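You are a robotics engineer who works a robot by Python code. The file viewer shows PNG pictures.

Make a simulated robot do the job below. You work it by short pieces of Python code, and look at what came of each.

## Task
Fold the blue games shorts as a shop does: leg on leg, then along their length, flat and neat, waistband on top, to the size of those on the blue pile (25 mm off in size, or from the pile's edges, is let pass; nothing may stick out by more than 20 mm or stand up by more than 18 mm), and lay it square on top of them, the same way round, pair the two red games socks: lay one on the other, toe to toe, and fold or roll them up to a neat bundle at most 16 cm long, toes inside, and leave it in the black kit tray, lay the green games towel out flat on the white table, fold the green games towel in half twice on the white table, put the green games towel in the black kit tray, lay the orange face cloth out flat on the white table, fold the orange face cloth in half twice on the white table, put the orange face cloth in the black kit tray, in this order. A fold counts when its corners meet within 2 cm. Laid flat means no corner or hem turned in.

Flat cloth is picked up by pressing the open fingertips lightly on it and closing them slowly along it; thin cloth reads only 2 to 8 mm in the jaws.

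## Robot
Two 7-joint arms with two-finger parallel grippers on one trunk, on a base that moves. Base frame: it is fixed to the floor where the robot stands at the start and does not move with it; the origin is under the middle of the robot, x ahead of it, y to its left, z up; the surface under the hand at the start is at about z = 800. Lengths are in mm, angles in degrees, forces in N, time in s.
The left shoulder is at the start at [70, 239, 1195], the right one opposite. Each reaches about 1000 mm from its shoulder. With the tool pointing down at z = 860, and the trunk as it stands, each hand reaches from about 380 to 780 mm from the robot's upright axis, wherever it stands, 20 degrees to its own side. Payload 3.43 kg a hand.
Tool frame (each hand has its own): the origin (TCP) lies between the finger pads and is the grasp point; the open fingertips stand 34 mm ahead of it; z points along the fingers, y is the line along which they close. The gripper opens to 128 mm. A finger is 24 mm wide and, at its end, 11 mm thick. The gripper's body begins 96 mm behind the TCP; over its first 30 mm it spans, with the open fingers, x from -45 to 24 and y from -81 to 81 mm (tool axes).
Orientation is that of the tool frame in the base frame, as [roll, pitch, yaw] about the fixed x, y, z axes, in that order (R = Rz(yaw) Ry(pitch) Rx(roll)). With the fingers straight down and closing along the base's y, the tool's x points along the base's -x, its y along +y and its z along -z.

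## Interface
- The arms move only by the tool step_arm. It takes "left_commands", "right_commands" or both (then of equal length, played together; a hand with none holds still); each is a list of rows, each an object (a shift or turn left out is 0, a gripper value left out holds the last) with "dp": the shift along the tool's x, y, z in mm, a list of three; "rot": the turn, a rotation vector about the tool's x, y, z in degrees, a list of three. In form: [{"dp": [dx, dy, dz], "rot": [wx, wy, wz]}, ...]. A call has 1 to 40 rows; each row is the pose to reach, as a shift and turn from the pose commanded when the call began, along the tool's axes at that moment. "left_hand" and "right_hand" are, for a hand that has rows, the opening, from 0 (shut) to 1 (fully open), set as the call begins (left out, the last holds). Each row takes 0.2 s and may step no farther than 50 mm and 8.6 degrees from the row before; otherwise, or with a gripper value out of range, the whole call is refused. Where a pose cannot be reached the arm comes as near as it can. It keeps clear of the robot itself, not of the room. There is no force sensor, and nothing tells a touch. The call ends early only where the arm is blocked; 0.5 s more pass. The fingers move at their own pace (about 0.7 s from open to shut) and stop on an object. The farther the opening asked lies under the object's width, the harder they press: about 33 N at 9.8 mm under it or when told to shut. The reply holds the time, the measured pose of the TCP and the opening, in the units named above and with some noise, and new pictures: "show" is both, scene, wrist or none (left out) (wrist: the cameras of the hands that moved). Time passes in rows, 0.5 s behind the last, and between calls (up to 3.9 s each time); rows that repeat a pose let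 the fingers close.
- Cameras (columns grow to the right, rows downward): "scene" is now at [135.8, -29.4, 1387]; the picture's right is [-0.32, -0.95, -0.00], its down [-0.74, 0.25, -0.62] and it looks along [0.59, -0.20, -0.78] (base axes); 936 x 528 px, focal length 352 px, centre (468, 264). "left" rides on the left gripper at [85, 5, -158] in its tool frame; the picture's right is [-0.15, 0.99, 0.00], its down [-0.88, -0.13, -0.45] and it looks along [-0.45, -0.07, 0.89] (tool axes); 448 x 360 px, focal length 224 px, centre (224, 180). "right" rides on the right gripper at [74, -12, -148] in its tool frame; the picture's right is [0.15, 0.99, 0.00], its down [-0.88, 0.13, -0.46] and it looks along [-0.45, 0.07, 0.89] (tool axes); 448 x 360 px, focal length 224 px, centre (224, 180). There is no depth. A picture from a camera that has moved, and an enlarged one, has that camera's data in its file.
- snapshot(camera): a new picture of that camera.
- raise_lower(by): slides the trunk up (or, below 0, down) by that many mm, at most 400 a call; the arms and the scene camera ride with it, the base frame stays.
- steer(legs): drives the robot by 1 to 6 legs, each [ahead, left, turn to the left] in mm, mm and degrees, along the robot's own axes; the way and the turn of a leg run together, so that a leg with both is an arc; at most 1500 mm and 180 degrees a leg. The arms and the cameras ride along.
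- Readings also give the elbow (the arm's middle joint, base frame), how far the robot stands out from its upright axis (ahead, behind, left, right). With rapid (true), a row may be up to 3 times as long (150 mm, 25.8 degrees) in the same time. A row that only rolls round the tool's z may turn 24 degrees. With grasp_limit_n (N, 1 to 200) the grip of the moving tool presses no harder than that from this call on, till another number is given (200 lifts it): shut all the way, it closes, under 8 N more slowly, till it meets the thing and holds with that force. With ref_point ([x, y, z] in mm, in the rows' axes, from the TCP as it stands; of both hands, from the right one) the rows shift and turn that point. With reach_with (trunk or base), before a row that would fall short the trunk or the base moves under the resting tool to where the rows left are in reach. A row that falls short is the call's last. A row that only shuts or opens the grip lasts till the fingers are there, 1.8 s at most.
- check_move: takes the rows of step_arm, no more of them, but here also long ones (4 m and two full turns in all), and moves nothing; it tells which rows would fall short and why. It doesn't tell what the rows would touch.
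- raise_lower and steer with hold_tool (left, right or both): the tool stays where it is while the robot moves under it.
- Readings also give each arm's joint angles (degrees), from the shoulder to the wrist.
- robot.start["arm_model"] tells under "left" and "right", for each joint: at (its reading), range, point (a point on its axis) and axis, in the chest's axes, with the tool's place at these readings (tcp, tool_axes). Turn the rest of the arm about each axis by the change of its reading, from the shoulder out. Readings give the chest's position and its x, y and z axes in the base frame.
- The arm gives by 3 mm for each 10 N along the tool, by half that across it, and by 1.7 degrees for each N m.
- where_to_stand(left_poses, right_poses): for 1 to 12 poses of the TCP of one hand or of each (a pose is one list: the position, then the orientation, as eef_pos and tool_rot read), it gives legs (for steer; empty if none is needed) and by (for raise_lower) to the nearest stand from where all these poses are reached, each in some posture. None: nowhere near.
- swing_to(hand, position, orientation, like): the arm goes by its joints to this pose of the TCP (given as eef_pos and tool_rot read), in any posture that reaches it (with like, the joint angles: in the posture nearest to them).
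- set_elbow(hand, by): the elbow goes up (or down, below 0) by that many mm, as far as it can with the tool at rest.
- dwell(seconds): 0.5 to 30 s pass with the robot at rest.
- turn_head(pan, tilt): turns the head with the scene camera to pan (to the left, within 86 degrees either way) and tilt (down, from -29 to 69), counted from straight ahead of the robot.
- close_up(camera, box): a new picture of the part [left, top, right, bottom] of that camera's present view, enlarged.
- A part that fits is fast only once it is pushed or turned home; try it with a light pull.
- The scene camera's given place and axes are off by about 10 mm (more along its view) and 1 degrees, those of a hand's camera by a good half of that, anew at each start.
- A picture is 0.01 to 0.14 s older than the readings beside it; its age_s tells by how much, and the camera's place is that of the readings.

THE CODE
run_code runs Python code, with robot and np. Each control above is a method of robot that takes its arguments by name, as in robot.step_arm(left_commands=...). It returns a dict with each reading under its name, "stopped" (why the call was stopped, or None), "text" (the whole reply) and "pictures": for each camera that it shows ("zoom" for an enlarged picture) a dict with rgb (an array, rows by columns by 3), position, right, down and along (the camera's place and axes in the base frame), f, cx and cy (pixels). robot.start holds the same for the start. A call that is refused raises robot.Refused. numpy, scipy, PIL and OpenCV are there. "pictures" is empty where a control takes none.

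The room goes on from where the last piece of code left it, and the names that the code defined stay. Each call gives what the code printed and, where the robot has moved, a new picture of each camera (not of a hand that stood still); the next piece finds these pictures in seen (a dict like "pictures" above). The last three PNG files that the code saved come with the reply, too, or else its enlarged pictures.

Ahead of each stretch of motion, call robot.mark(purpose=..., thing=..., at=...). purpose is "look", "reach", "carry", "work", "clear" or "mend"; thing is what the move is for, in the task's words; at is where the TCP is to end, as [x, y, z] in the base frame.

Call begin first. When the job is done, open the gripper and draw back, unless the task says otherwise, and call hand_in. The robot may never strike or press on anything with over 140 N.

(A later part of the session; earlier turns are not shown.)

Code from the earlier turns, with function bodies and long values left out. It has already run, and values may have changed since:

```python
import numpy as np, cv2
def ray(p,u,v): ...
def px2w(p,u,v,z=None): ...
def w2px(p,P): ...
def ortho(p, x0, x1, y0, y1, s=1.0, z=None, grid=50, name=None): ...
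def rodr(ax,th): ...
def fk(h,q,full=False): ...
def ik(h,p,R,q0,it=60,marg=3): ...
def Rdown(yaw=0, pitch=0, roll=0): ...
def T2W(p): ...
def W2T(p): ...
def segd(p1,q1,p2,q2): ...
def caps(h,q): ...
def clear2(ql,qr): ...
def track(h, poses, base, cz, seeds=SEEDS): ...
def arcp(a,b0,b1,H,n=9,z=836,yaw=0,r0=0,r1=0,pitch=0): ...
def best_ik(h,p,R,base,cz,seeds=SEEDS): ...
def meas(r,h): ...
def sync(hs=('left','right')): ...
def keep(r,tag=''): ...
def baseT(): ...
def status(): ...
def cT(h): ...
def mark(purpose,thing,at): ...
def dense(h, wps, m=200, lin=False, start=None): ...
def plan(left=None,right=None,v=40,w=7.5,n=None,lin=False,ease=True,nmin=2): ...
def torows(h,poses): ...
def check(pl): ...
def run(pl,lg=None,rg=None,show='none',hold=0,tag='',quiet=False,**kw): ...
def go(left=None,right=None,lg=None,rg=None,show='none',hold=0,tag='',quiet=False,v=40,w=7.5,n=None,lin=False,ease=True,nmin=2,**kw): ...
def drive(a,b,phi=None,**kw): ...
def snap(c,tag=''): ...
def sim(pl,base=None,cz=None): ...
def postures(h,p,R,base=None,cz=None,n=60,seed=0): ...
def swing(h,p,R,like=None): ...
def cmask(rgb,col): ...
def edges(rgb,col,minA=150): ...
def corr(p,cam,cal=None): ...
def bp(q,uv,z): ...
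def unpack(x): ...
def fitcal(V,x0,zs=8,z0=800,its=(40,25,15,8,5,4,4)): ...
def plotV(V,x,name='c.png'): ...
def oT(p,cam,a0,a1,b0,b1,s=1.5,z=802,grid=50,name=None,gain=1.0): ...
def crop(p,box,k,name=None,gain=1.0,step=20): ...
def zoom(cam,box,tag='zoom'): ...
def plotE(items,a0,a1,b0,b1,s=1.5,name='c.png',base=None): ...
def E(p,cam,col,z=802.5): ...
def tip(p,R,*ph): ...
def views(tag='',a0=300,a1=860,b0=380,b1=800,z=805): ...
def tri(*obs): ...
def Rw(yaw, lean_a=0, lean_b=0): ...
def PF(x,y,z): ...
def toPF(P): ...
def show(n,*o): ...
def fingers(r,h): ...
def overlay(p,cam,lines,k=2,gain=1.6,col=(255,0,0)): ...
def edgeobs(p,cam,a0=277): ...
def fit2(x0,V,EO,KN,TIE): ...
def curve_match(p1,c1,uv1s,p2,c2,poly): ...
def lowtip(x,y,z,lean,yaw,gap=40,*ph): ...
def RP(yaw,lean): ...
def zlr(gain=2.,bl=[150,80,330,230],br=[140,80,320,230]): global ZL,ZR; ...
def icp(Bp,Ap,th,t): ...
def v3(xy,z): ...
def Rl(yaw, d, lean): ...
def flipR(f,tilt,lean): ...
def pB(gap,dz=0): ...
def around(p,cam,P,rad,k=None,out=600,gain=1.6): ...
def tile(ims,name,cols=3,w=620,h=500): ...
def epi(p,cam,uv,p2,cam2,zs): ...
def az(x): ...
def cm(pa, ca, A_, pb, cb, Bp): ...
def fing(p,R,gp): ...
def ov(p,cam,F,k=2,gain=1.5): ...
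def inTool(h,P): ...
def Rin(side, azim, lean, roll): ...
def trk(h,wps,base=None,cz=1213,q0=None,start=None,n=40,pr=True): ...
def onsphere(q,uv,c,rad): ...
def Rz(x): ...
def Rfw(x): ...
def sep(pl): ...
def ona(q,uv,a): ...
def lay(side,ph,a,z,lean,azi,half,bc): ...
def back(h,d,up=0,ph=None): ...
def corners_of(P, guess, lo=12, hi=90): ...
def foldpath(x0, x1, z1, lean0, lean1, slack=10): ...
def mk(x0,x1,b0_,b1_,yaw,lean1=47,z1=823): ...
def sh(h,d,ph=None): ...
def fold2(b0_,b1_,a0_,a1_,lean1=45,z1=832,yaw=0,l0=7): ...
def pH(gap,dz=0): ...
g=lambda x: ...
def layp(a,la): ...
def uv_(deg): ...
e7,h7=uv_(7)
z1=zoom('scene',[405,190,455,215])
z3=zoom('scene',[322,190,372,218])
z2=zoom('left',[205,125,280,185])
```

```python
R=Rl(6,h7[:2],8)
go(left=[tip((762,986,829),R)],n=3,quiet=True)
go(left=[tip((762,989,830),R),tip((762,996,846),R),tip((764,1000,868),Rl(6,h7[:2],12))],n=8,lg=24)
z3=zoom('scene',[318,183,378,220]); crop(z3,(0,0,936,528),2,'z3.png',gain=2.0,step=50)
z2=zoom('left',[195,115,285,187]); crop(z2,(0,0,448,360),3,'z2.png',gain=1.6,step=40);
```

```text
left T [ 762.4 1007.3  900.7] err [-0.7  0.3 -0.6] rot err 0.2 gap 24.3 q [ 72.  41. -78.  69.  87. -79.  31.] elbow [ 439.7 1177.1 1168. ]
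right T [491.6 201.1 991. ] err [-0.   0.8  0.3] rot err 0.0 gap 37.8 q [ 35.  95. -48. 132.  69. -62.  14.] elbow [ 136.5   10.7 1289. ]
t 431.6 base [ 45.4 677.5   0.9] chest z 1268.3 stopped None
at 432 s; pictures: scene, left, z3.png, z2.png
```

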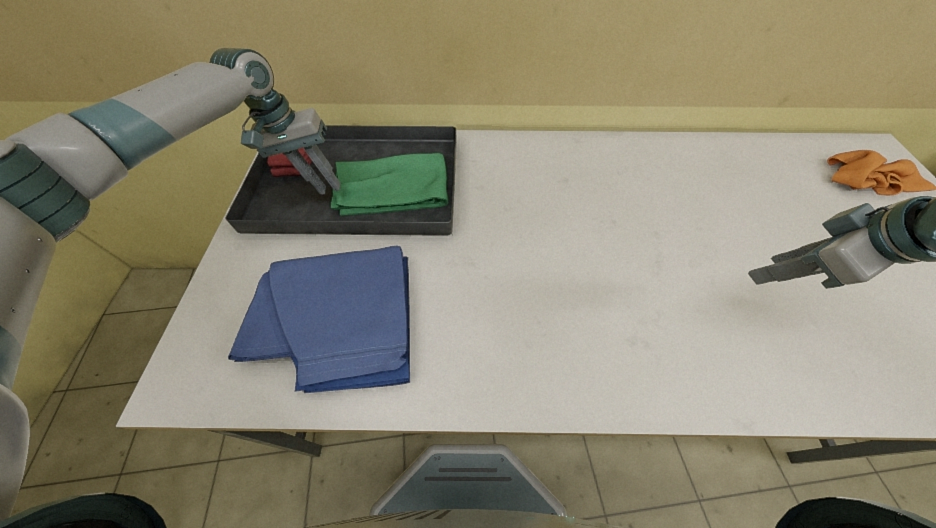

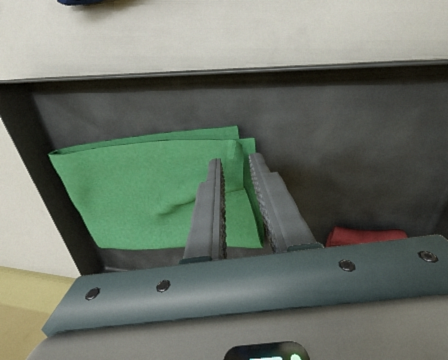

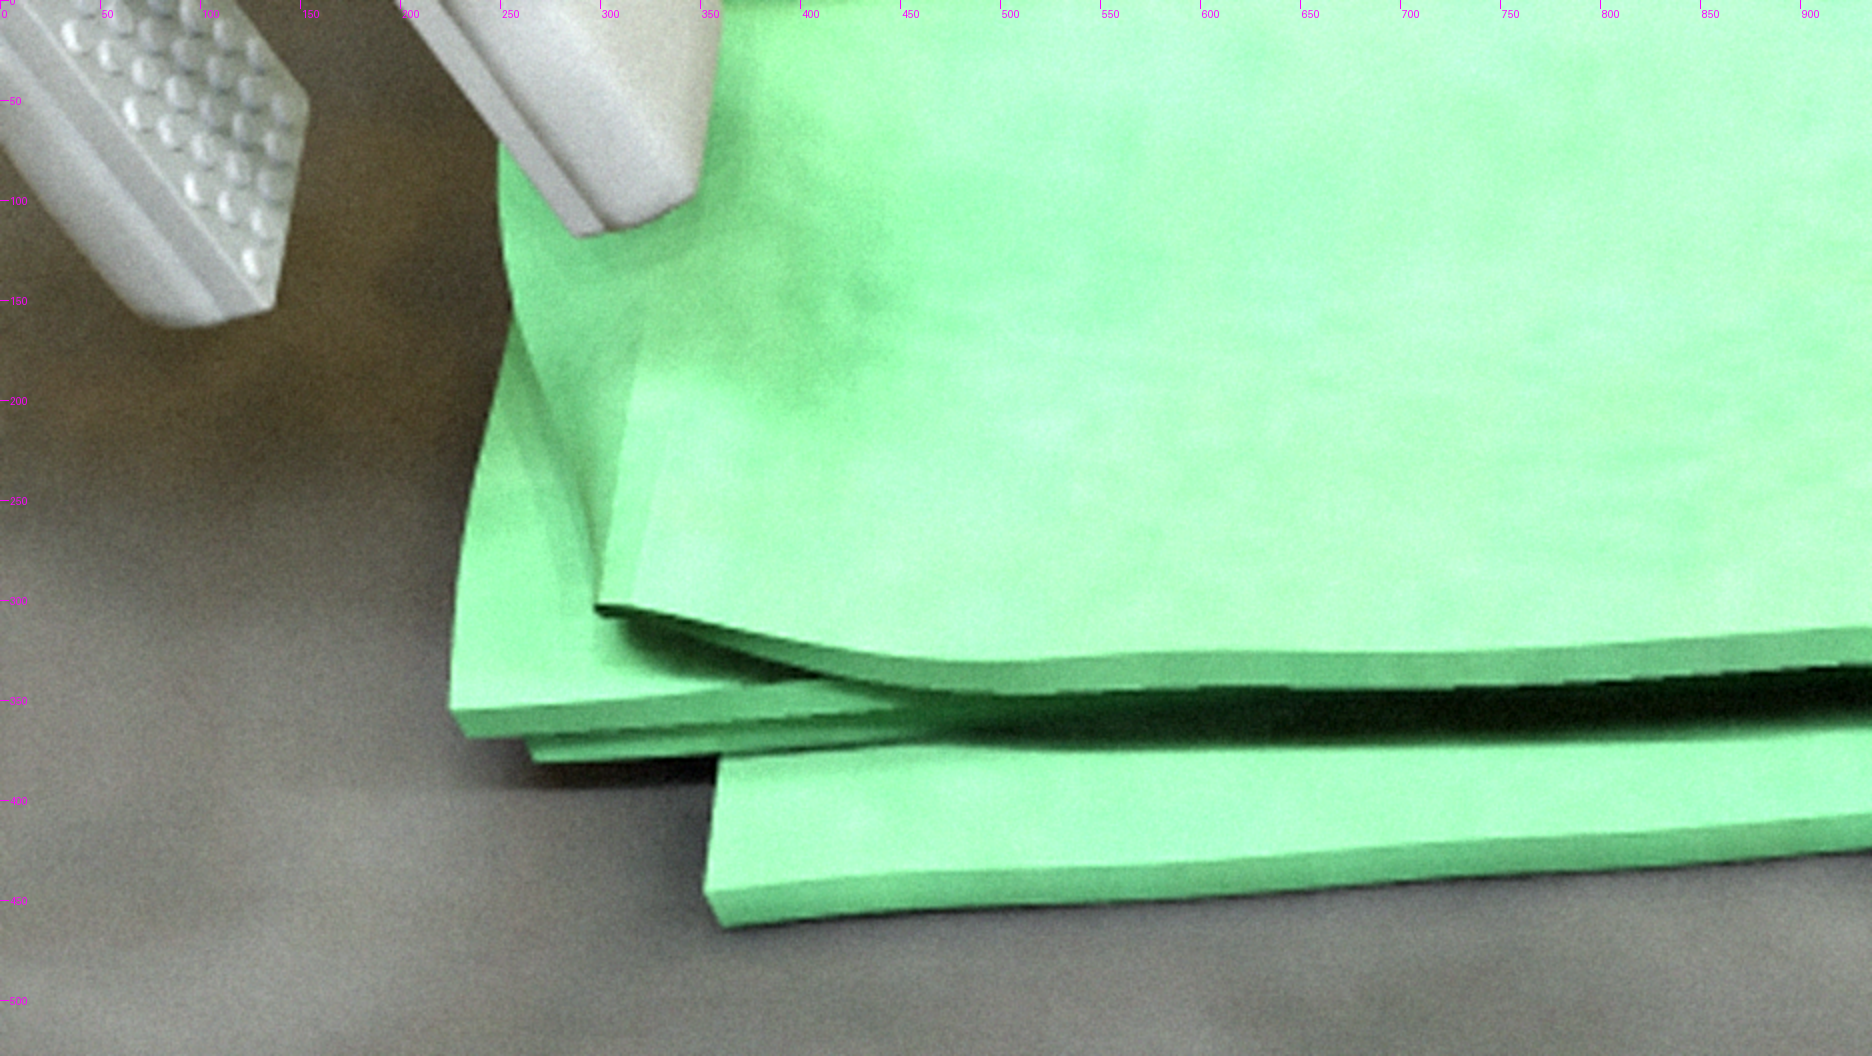

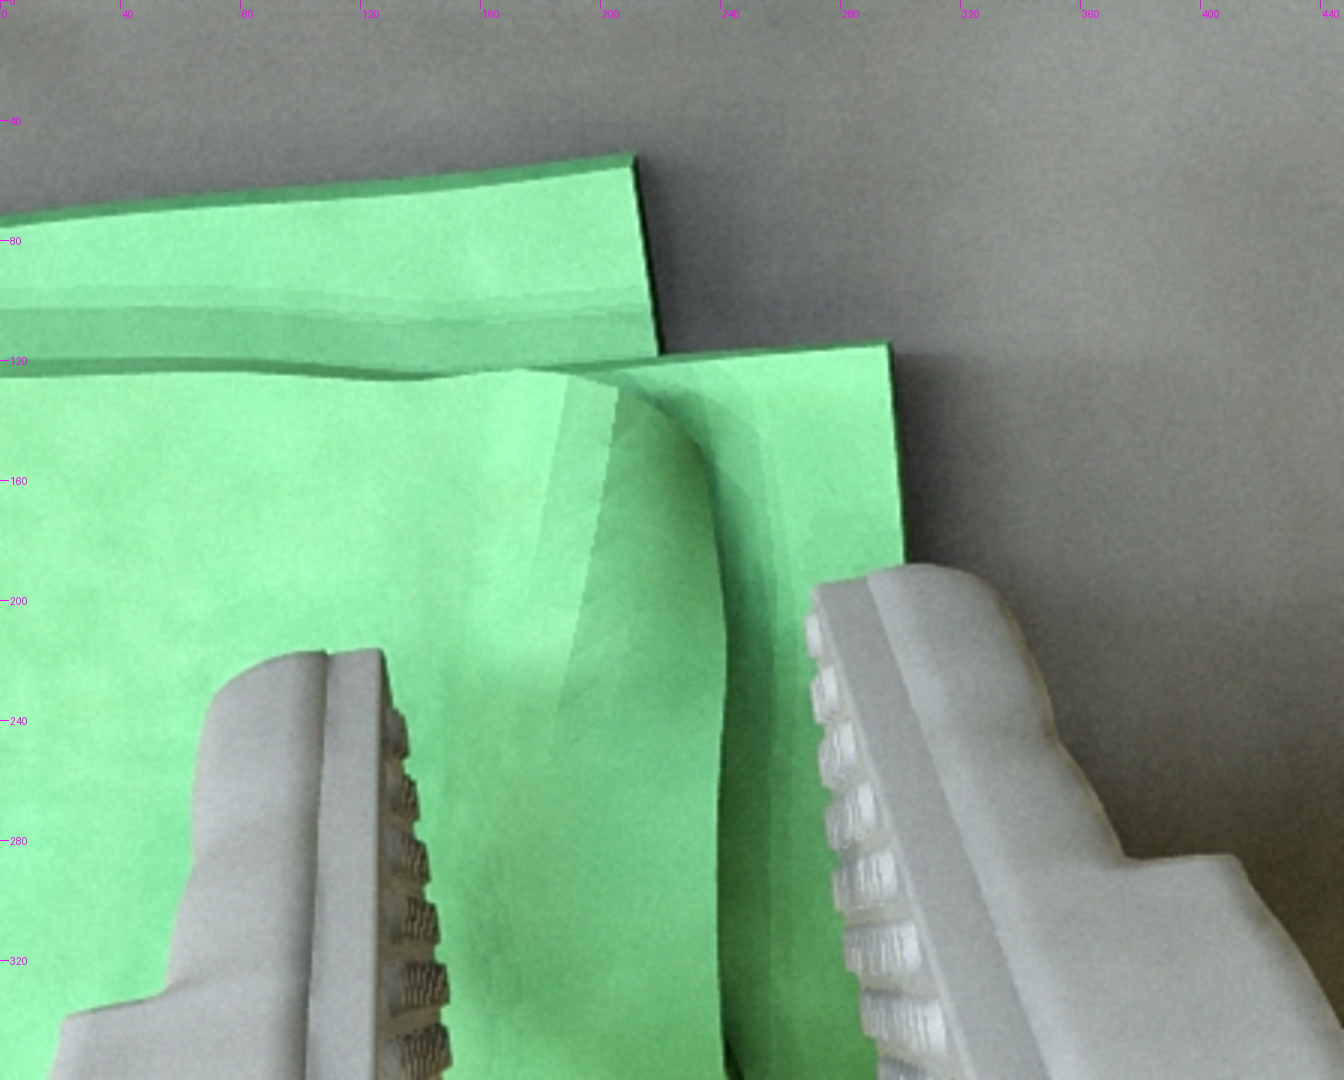

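```python
for nm,u1,u2 in [('third up',(225,354),(296,116)),('bottom up',(352,446),(210,55)),('top kink',(297,303),(206,129)),('top hem',(470,331),(135,127))]:
    X,e=tri((z3,'scene',u1),(z2,'left',u2)); print(nm,X.round(1),round(e,1))
print('top tip',bp(corr(z2,'left'),np.array([[233,148],[241,210],[241,340]],float),826).round(0))
z1=zoom('scene',[315,140,465,228]); crop(z1,(0,0,936,528),2,'z1.png',gain=1.7,step=50)
z4=zoom('left',[150,110,330,255]); crop(z4,(0,0,448,360),3,'z2.png',gain=1.6,step=40);
```

```text
third up [ 749.6 1012.4  820.4] 0.4
bottom up [739.5 992.4 809.6] 0.4
top kink [747.9 995.4 834.9] 0.2
top hem [755.4 975.1 817.9] 2.5
top tip [[ 755. 1000.  826.]
 [ 769. 1002.  826.]
 [ 801. 1001.  826.]]
at 432 s; pictures: z1.png, z2.png
```

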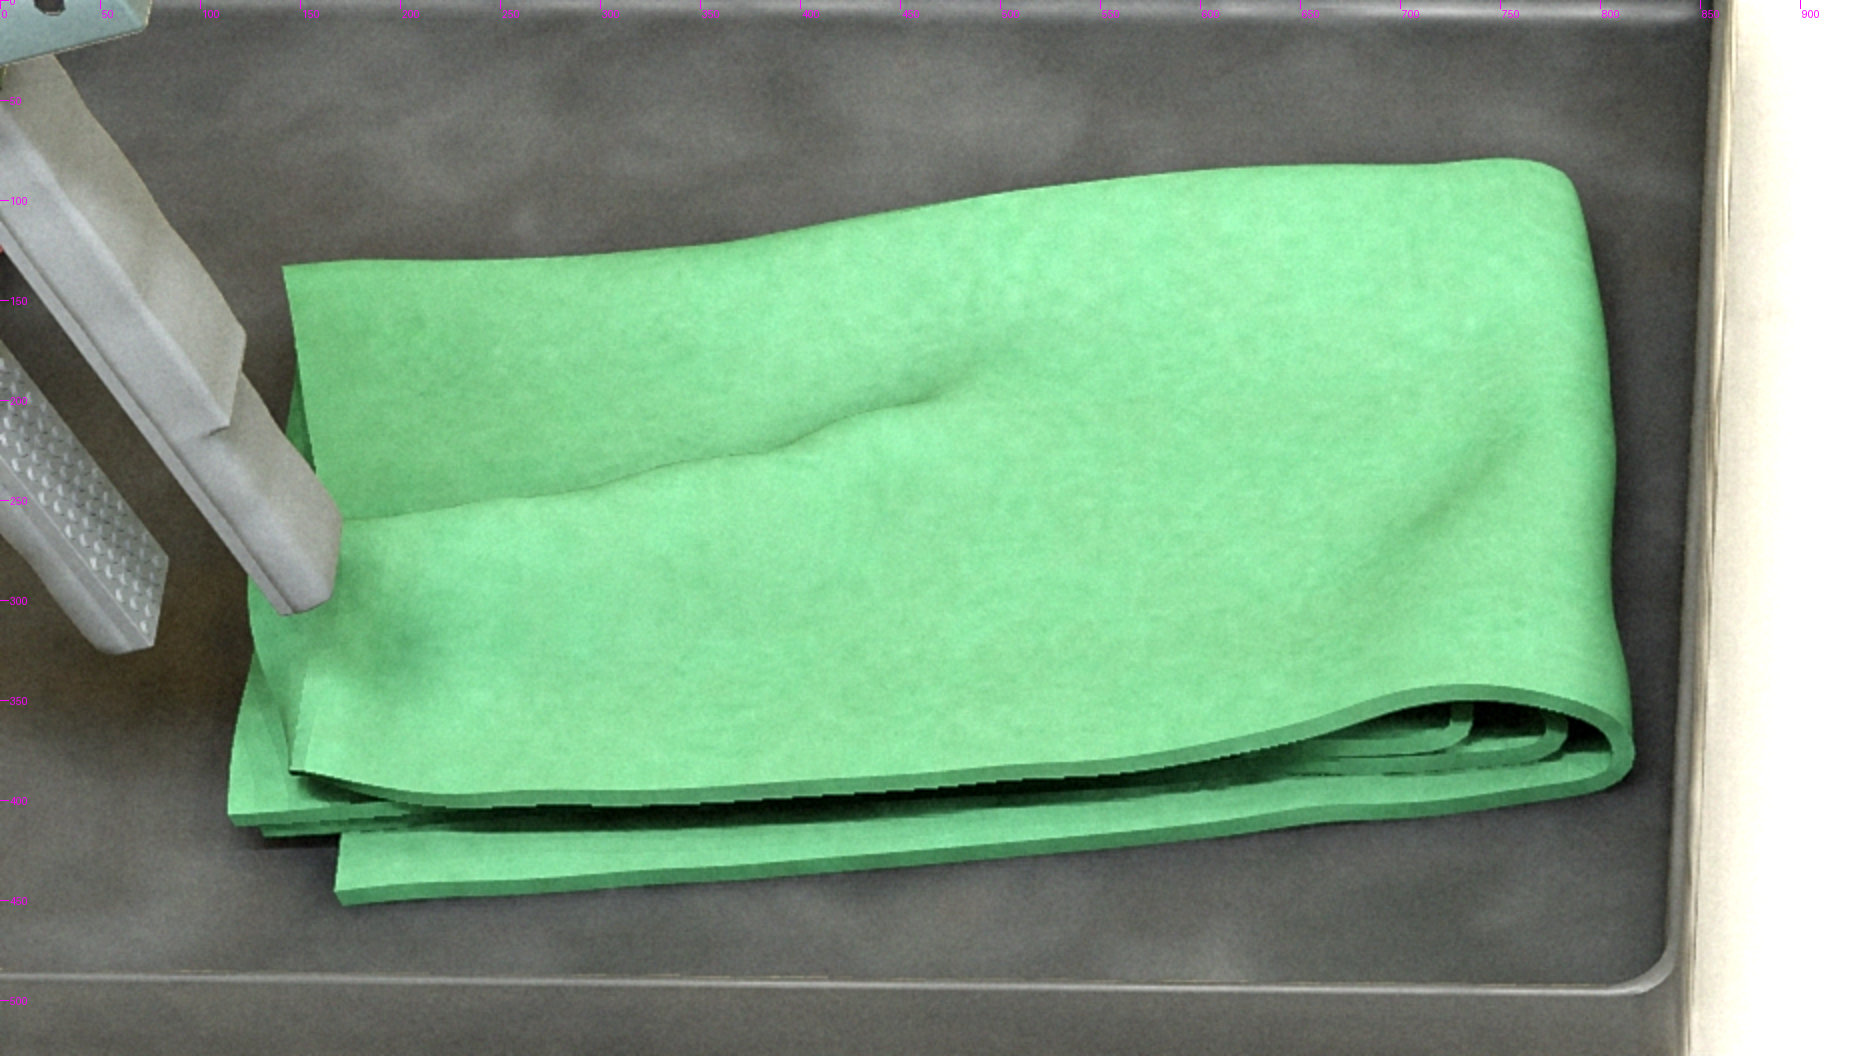

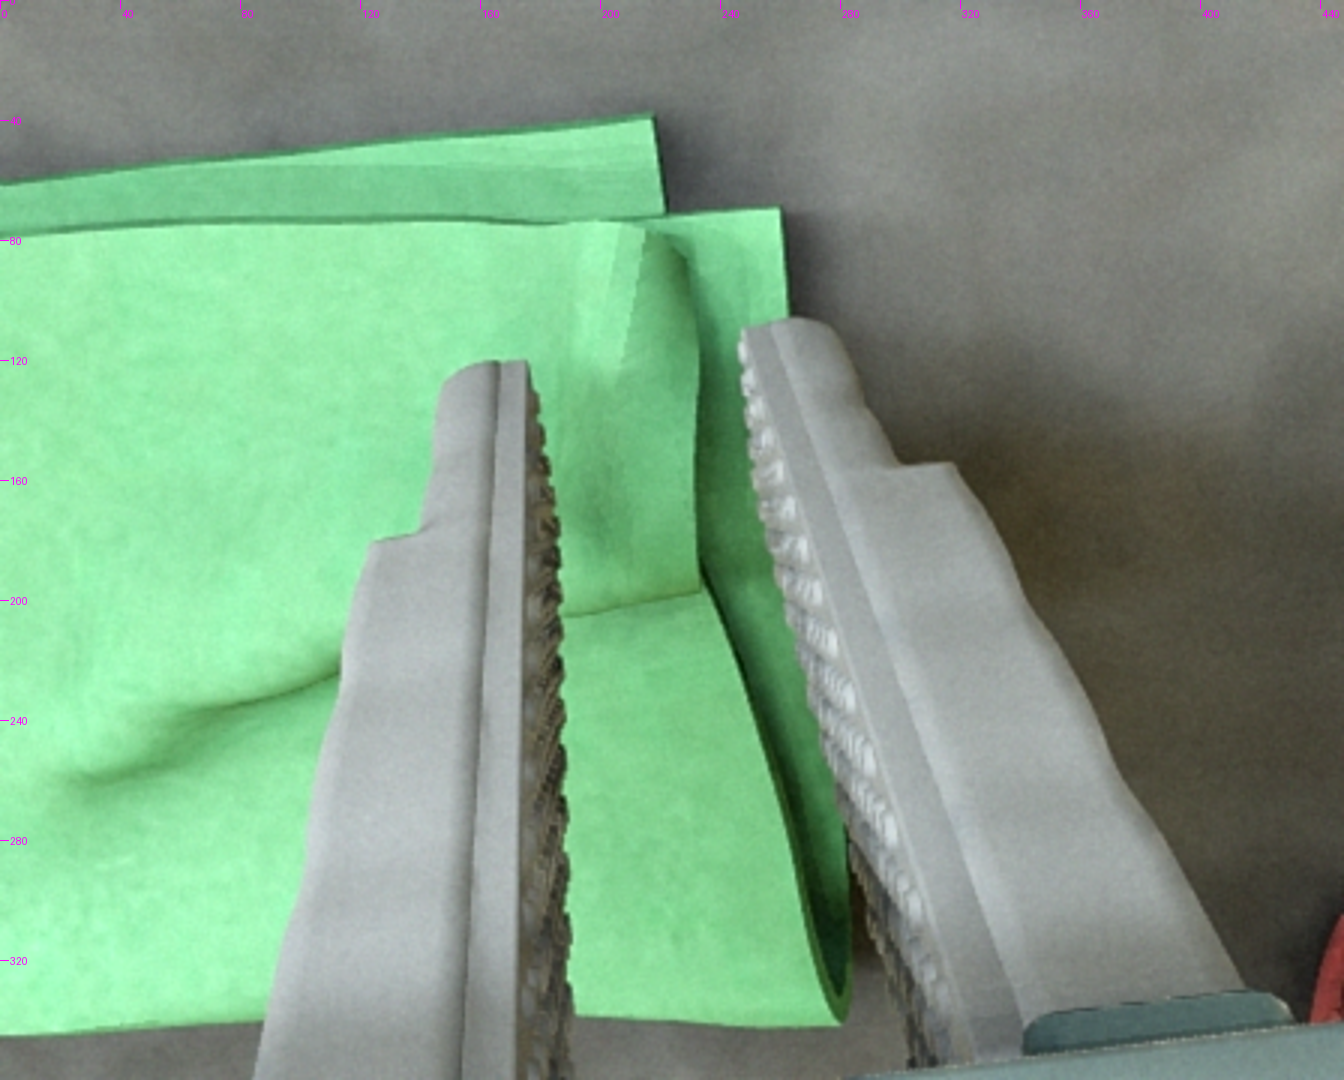

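```python
def lowtip(p,R,g,*ph): return tip(np.array(p,float)-g/2*R[:,1],R,*ph)
G=38
P0=np.array([765,1014.,0])
def LP(s,z,lean): return lowtip(P0+s*h7+[0,0,z],Rl(6,h7[:2],lean),G)
W=[LP(-12,822,28),LP(-4,809.3,32),LP(7,809.3,32)]
W2=[LP(15,814,40),LP(25,822,48)]
pl=plan(left=W+W2,v=12); c_=check(pl)
print(sim(pl) if False else '')
if 'every row' in c_['text']:
    mark('mend','green games towel',W2[-1][0]); go(left=W,v=12,lg=G)
    z3=zoom('scene',[300,178,378,222]); crop(z3,(0,0,936,528),2,'z3.png',gain=2.0,step=50)
    z2=zoom('left',[185,115,295,203]); crop(z2,(0,0,448,360),3,'z2.png',gain=1.6,step=40)
```

```text
every row is in reach

left T [ 764.6 1008.7  848.3] err [-0.7 -0.2  0.1] rot err 0.2 gap 38.3 q [ 61.  41. -67.  57. 102. -72.  11.] elbow [ 417.3 1178.1 1114. ]
right T [491.7 201.1 991. ] err [0.1 0.8 0.3] rot err 0.0 gap 37.8 q [ 35.  95. -48. 132.  69. -62.  14.] elbow [ 136.5   10.7 1289. ]
t 434.2 base [ 45.4 677.5   0.9] chest z 1268.3 stopped None
at 434 s; pictures: scene, left, z3.png, z2.png
```

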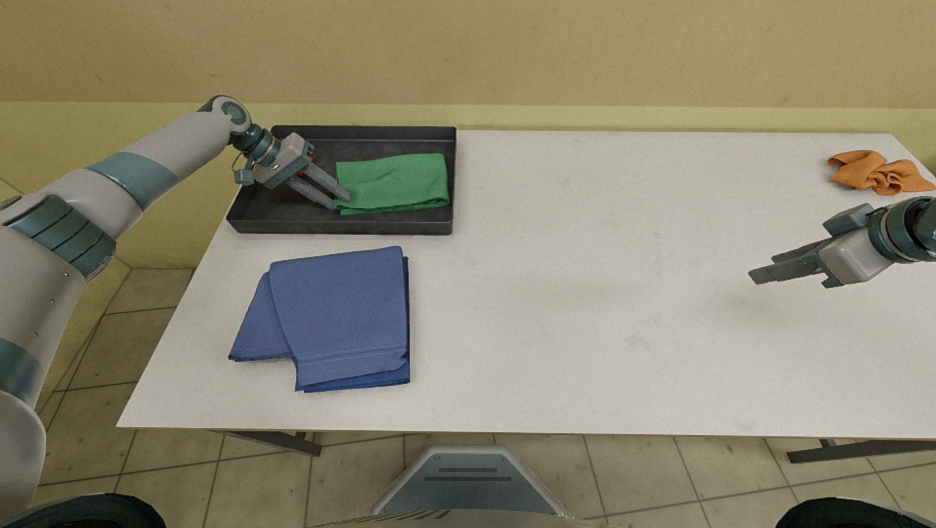

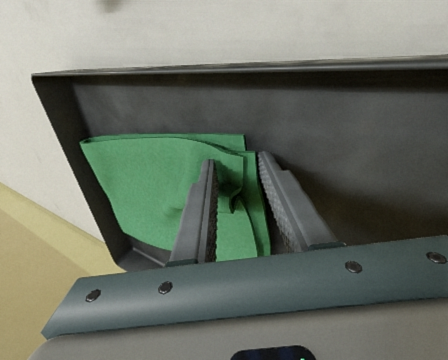

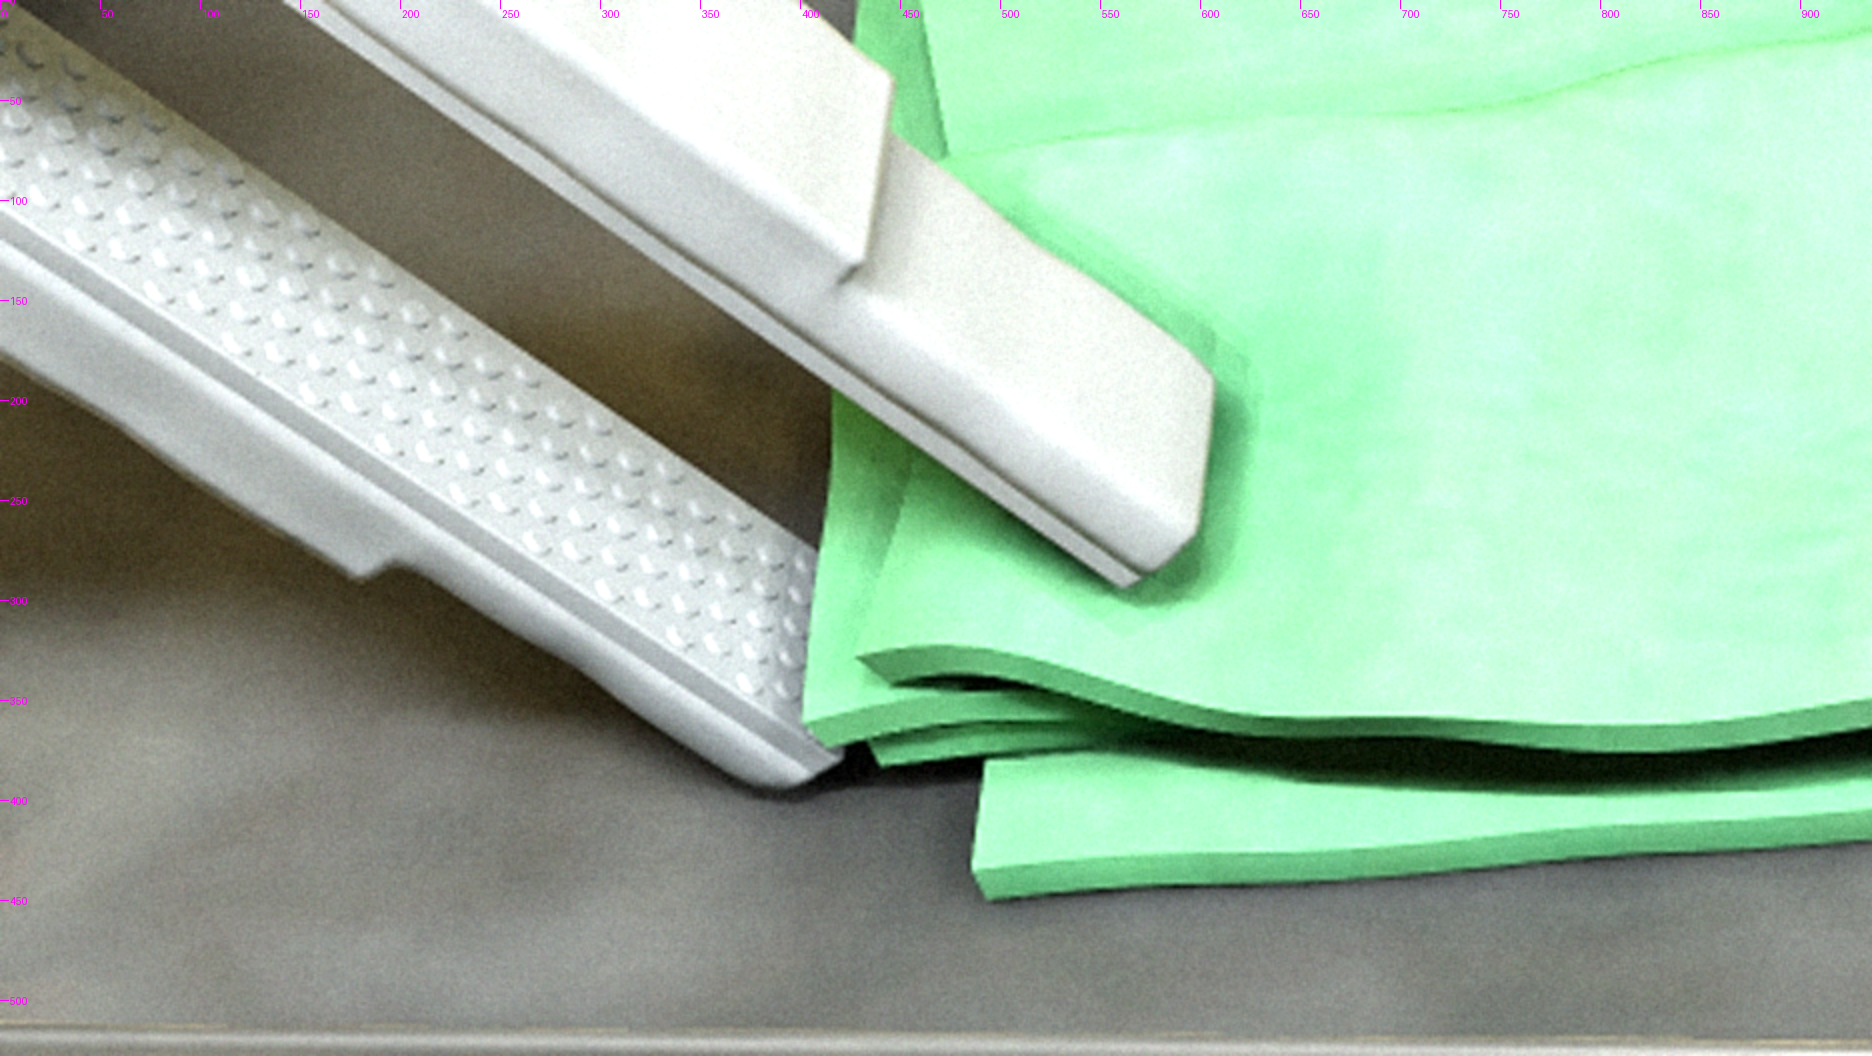

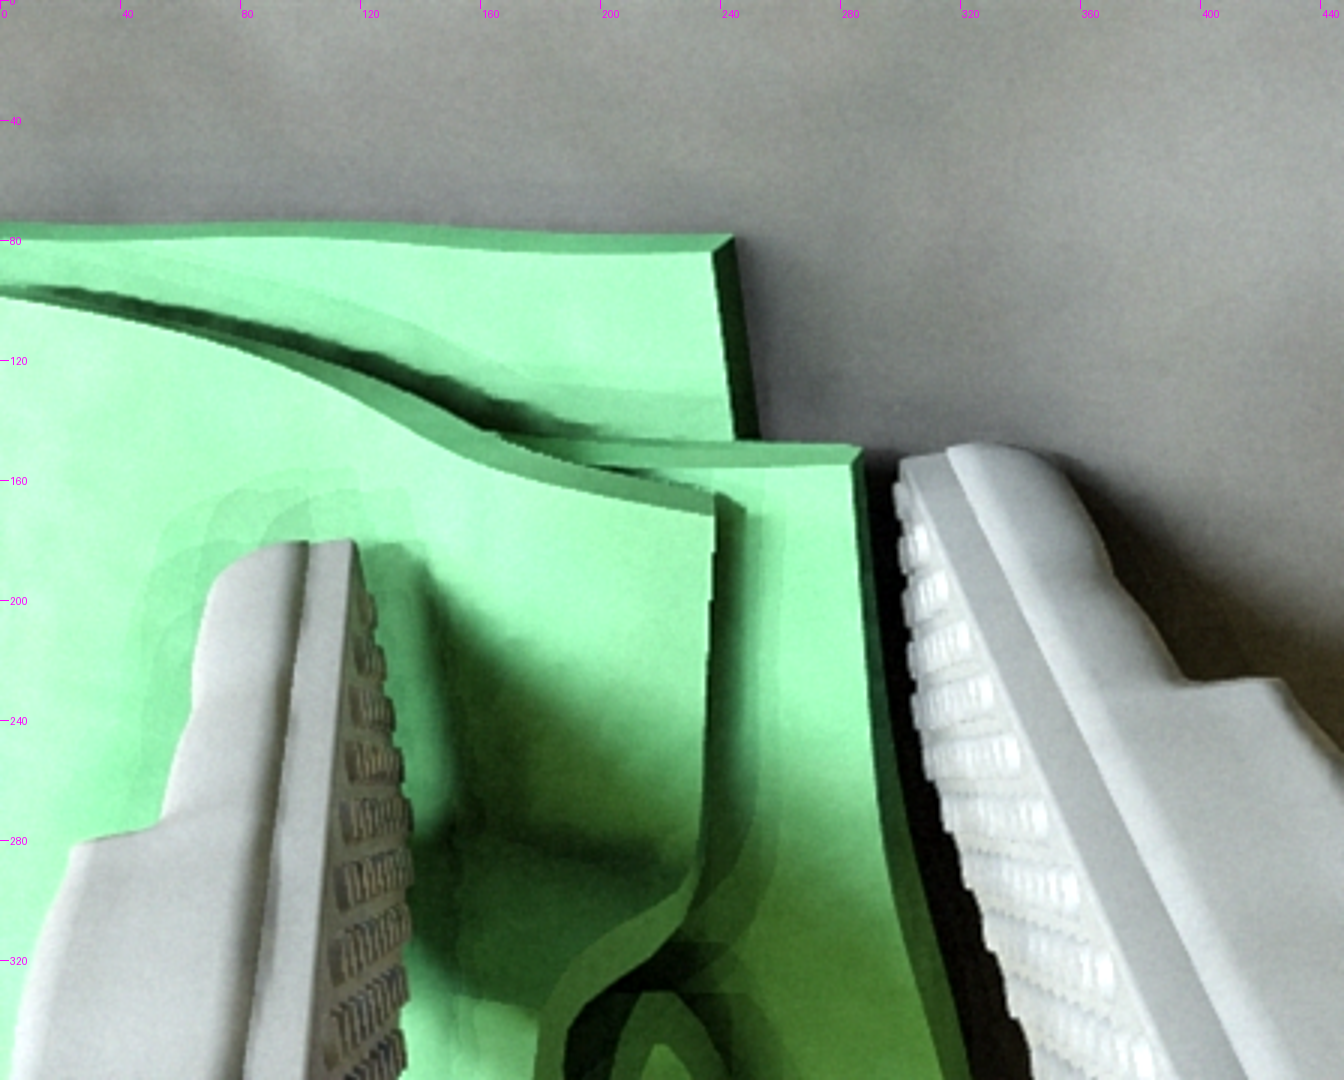

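```python
for nm,u1,u2 in [('third up',(401.5,361),(284,155)),('third low',(416,373),(287,149)),('bottom up',(486,435),(237.5,84)),('top up',(428,329),(238.5,171))]:
    X,e=tri((z3,'scene',u1),(z2,'left',u2)); print(nm,X.round(1),round(e,1))
for z in (809,811,813): print('second low',bp(corr(z3,'scene'),np.array([[440,383]],float),z).round(1))
z1=zoom('scene',[315,140,465,228]); crop(z1,(0,0,936,528),2,'z1.png',gain=1.7,step=50)
z4=zoom('left',[180,140,330,260]); crop(z4,(0,0,448,360),3,'z2.png',gain=1.6,step=40);
```

```text
third up [ 749.9 1007.1  819. ] 0.4
third low [ 750.6 1005.8  814.7] 0.5
bottom up [740.  991.3 808.8] 0.4
top up [ 751.9 1000.1  826. ] 0.4
second low [[ 753.7 1003.3  809. ]]
second low [[ 751.9 1002.3  811. ]]
second low [[ 750.1 1001.2  813. ]]
at 434 s; pictures: z1.png, z2.png
```

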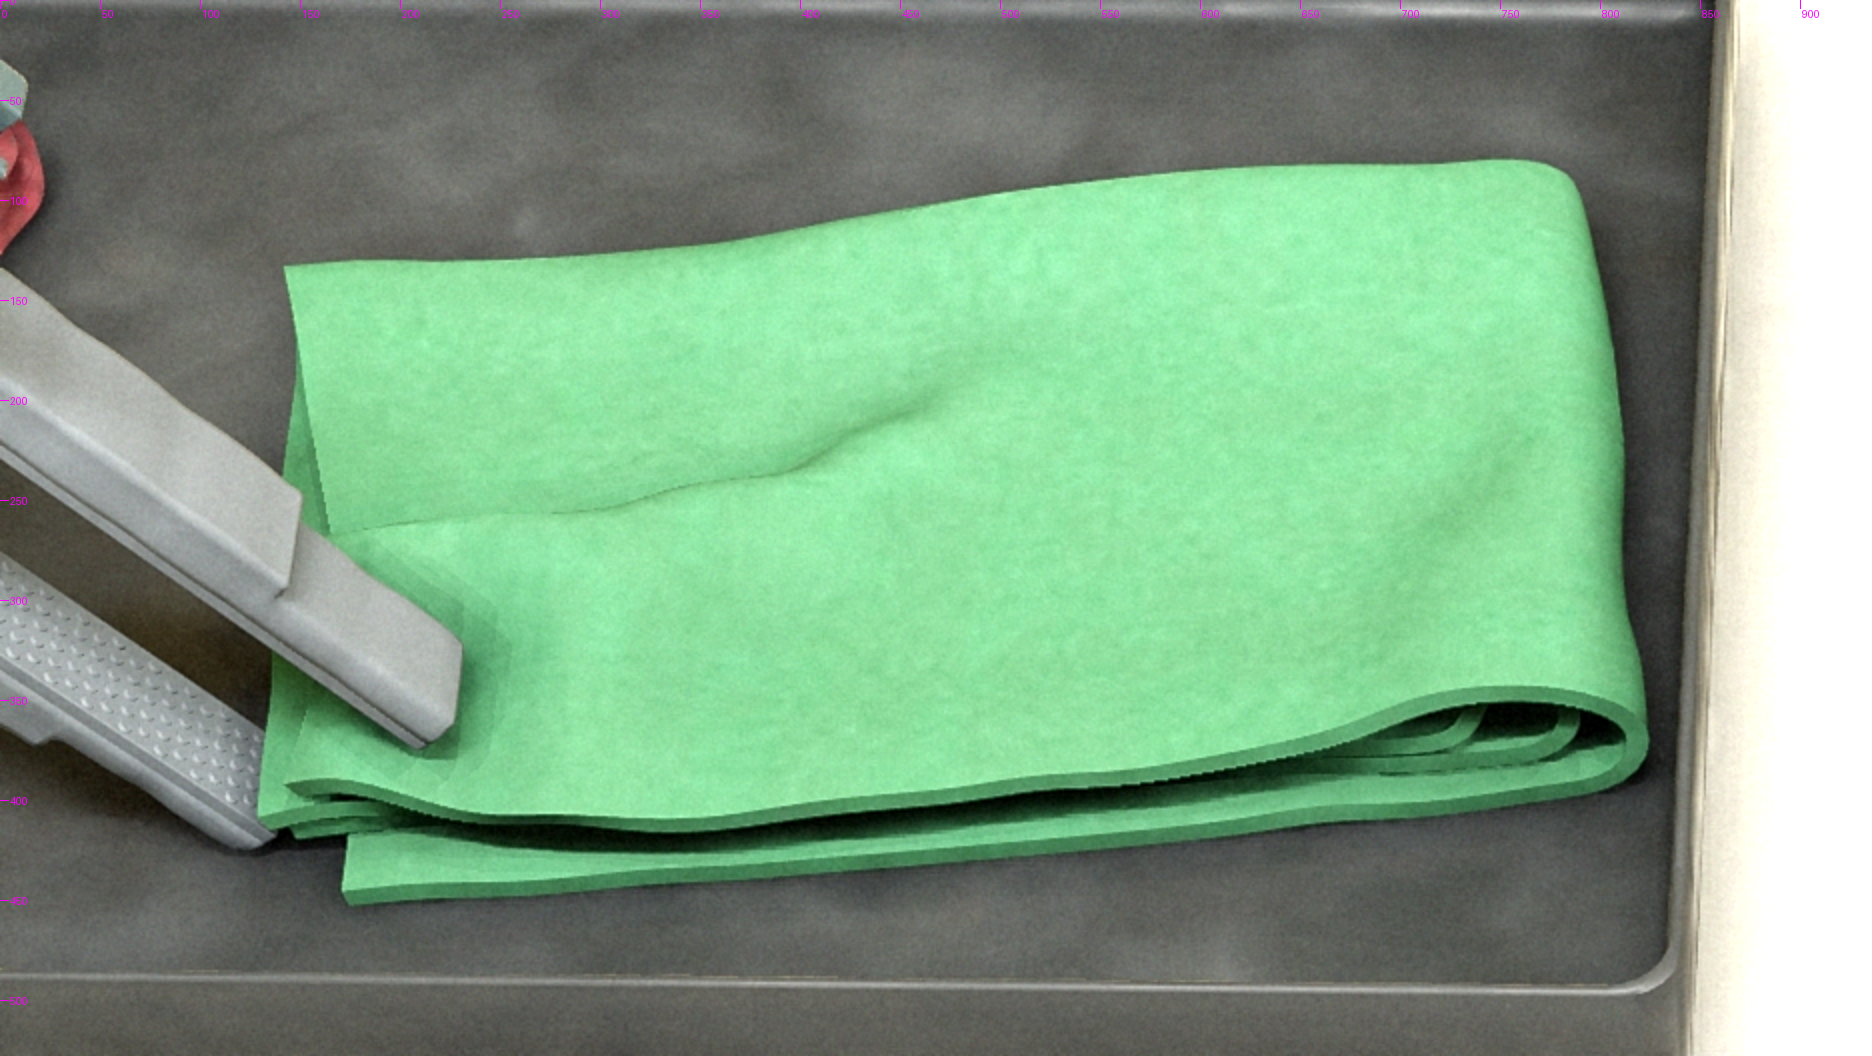

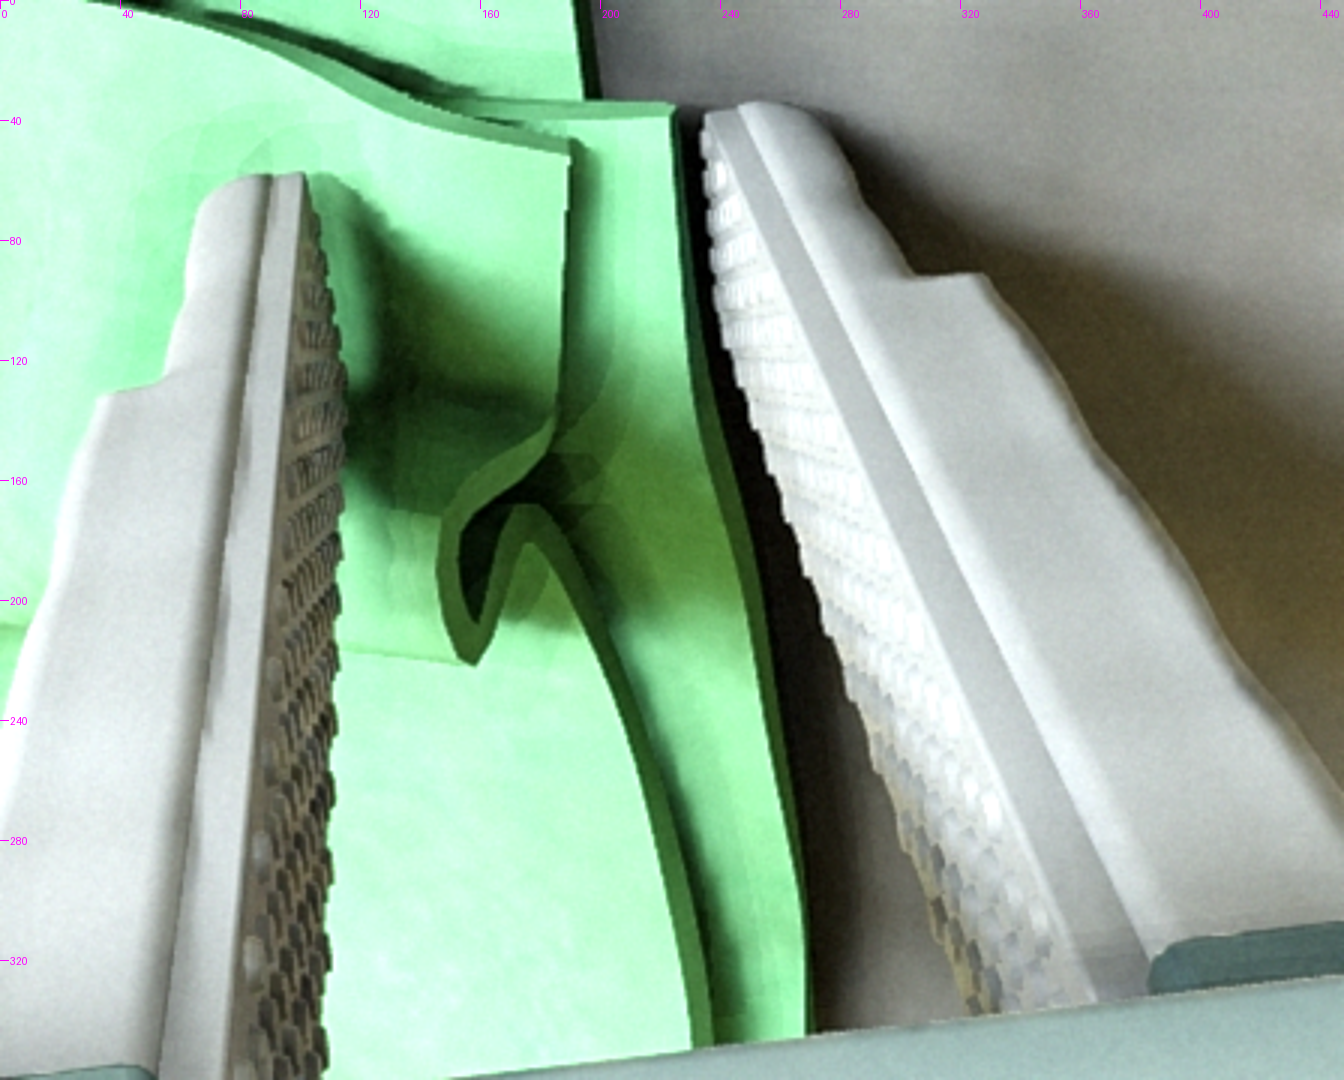

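```python
go(left=[sh('left',9*h7-7*e7+[0,0,0.8])],n=6,lin=True)
z3=zoom('scene',[300,178,378,222]); crop(z3,(0,0,936,528),2,'z3.png',gain=2.0,step=50)
z2=zoom('left',[185,115,295,203]); crop(z2,(0,0,448,360),3,'z2.png',gain=1.6,step=40)
z1=zoom('scene',[315,140,465,228]); crop(z1,(0,0,936,528),2,'z1.png',gain=1.7,step=50);
```

```text
left T [ 759.2 1000.   848.4] err [-0.3  0.8 -0.6] rot err 0.1 gap 38.3 q [ 62.  41. -69.  60. 103. -70.  13.] elbow [ 414.4 1182.3 1117. ]
right T [491.6 201.1 991.1] err [-0.   0.8  0.4] rot err 0.0 gap 37.8 q [ 35.  95. -48. 132.  69. -62.  14.] elbow [ 136.5   10.7 1289. ]
t 435.7 base [ 45.4 677.5   0.9] chest z 1268.3 stopped None
at 436 s; pictures: scene, left, z3.png, z2.png, z1.png
```

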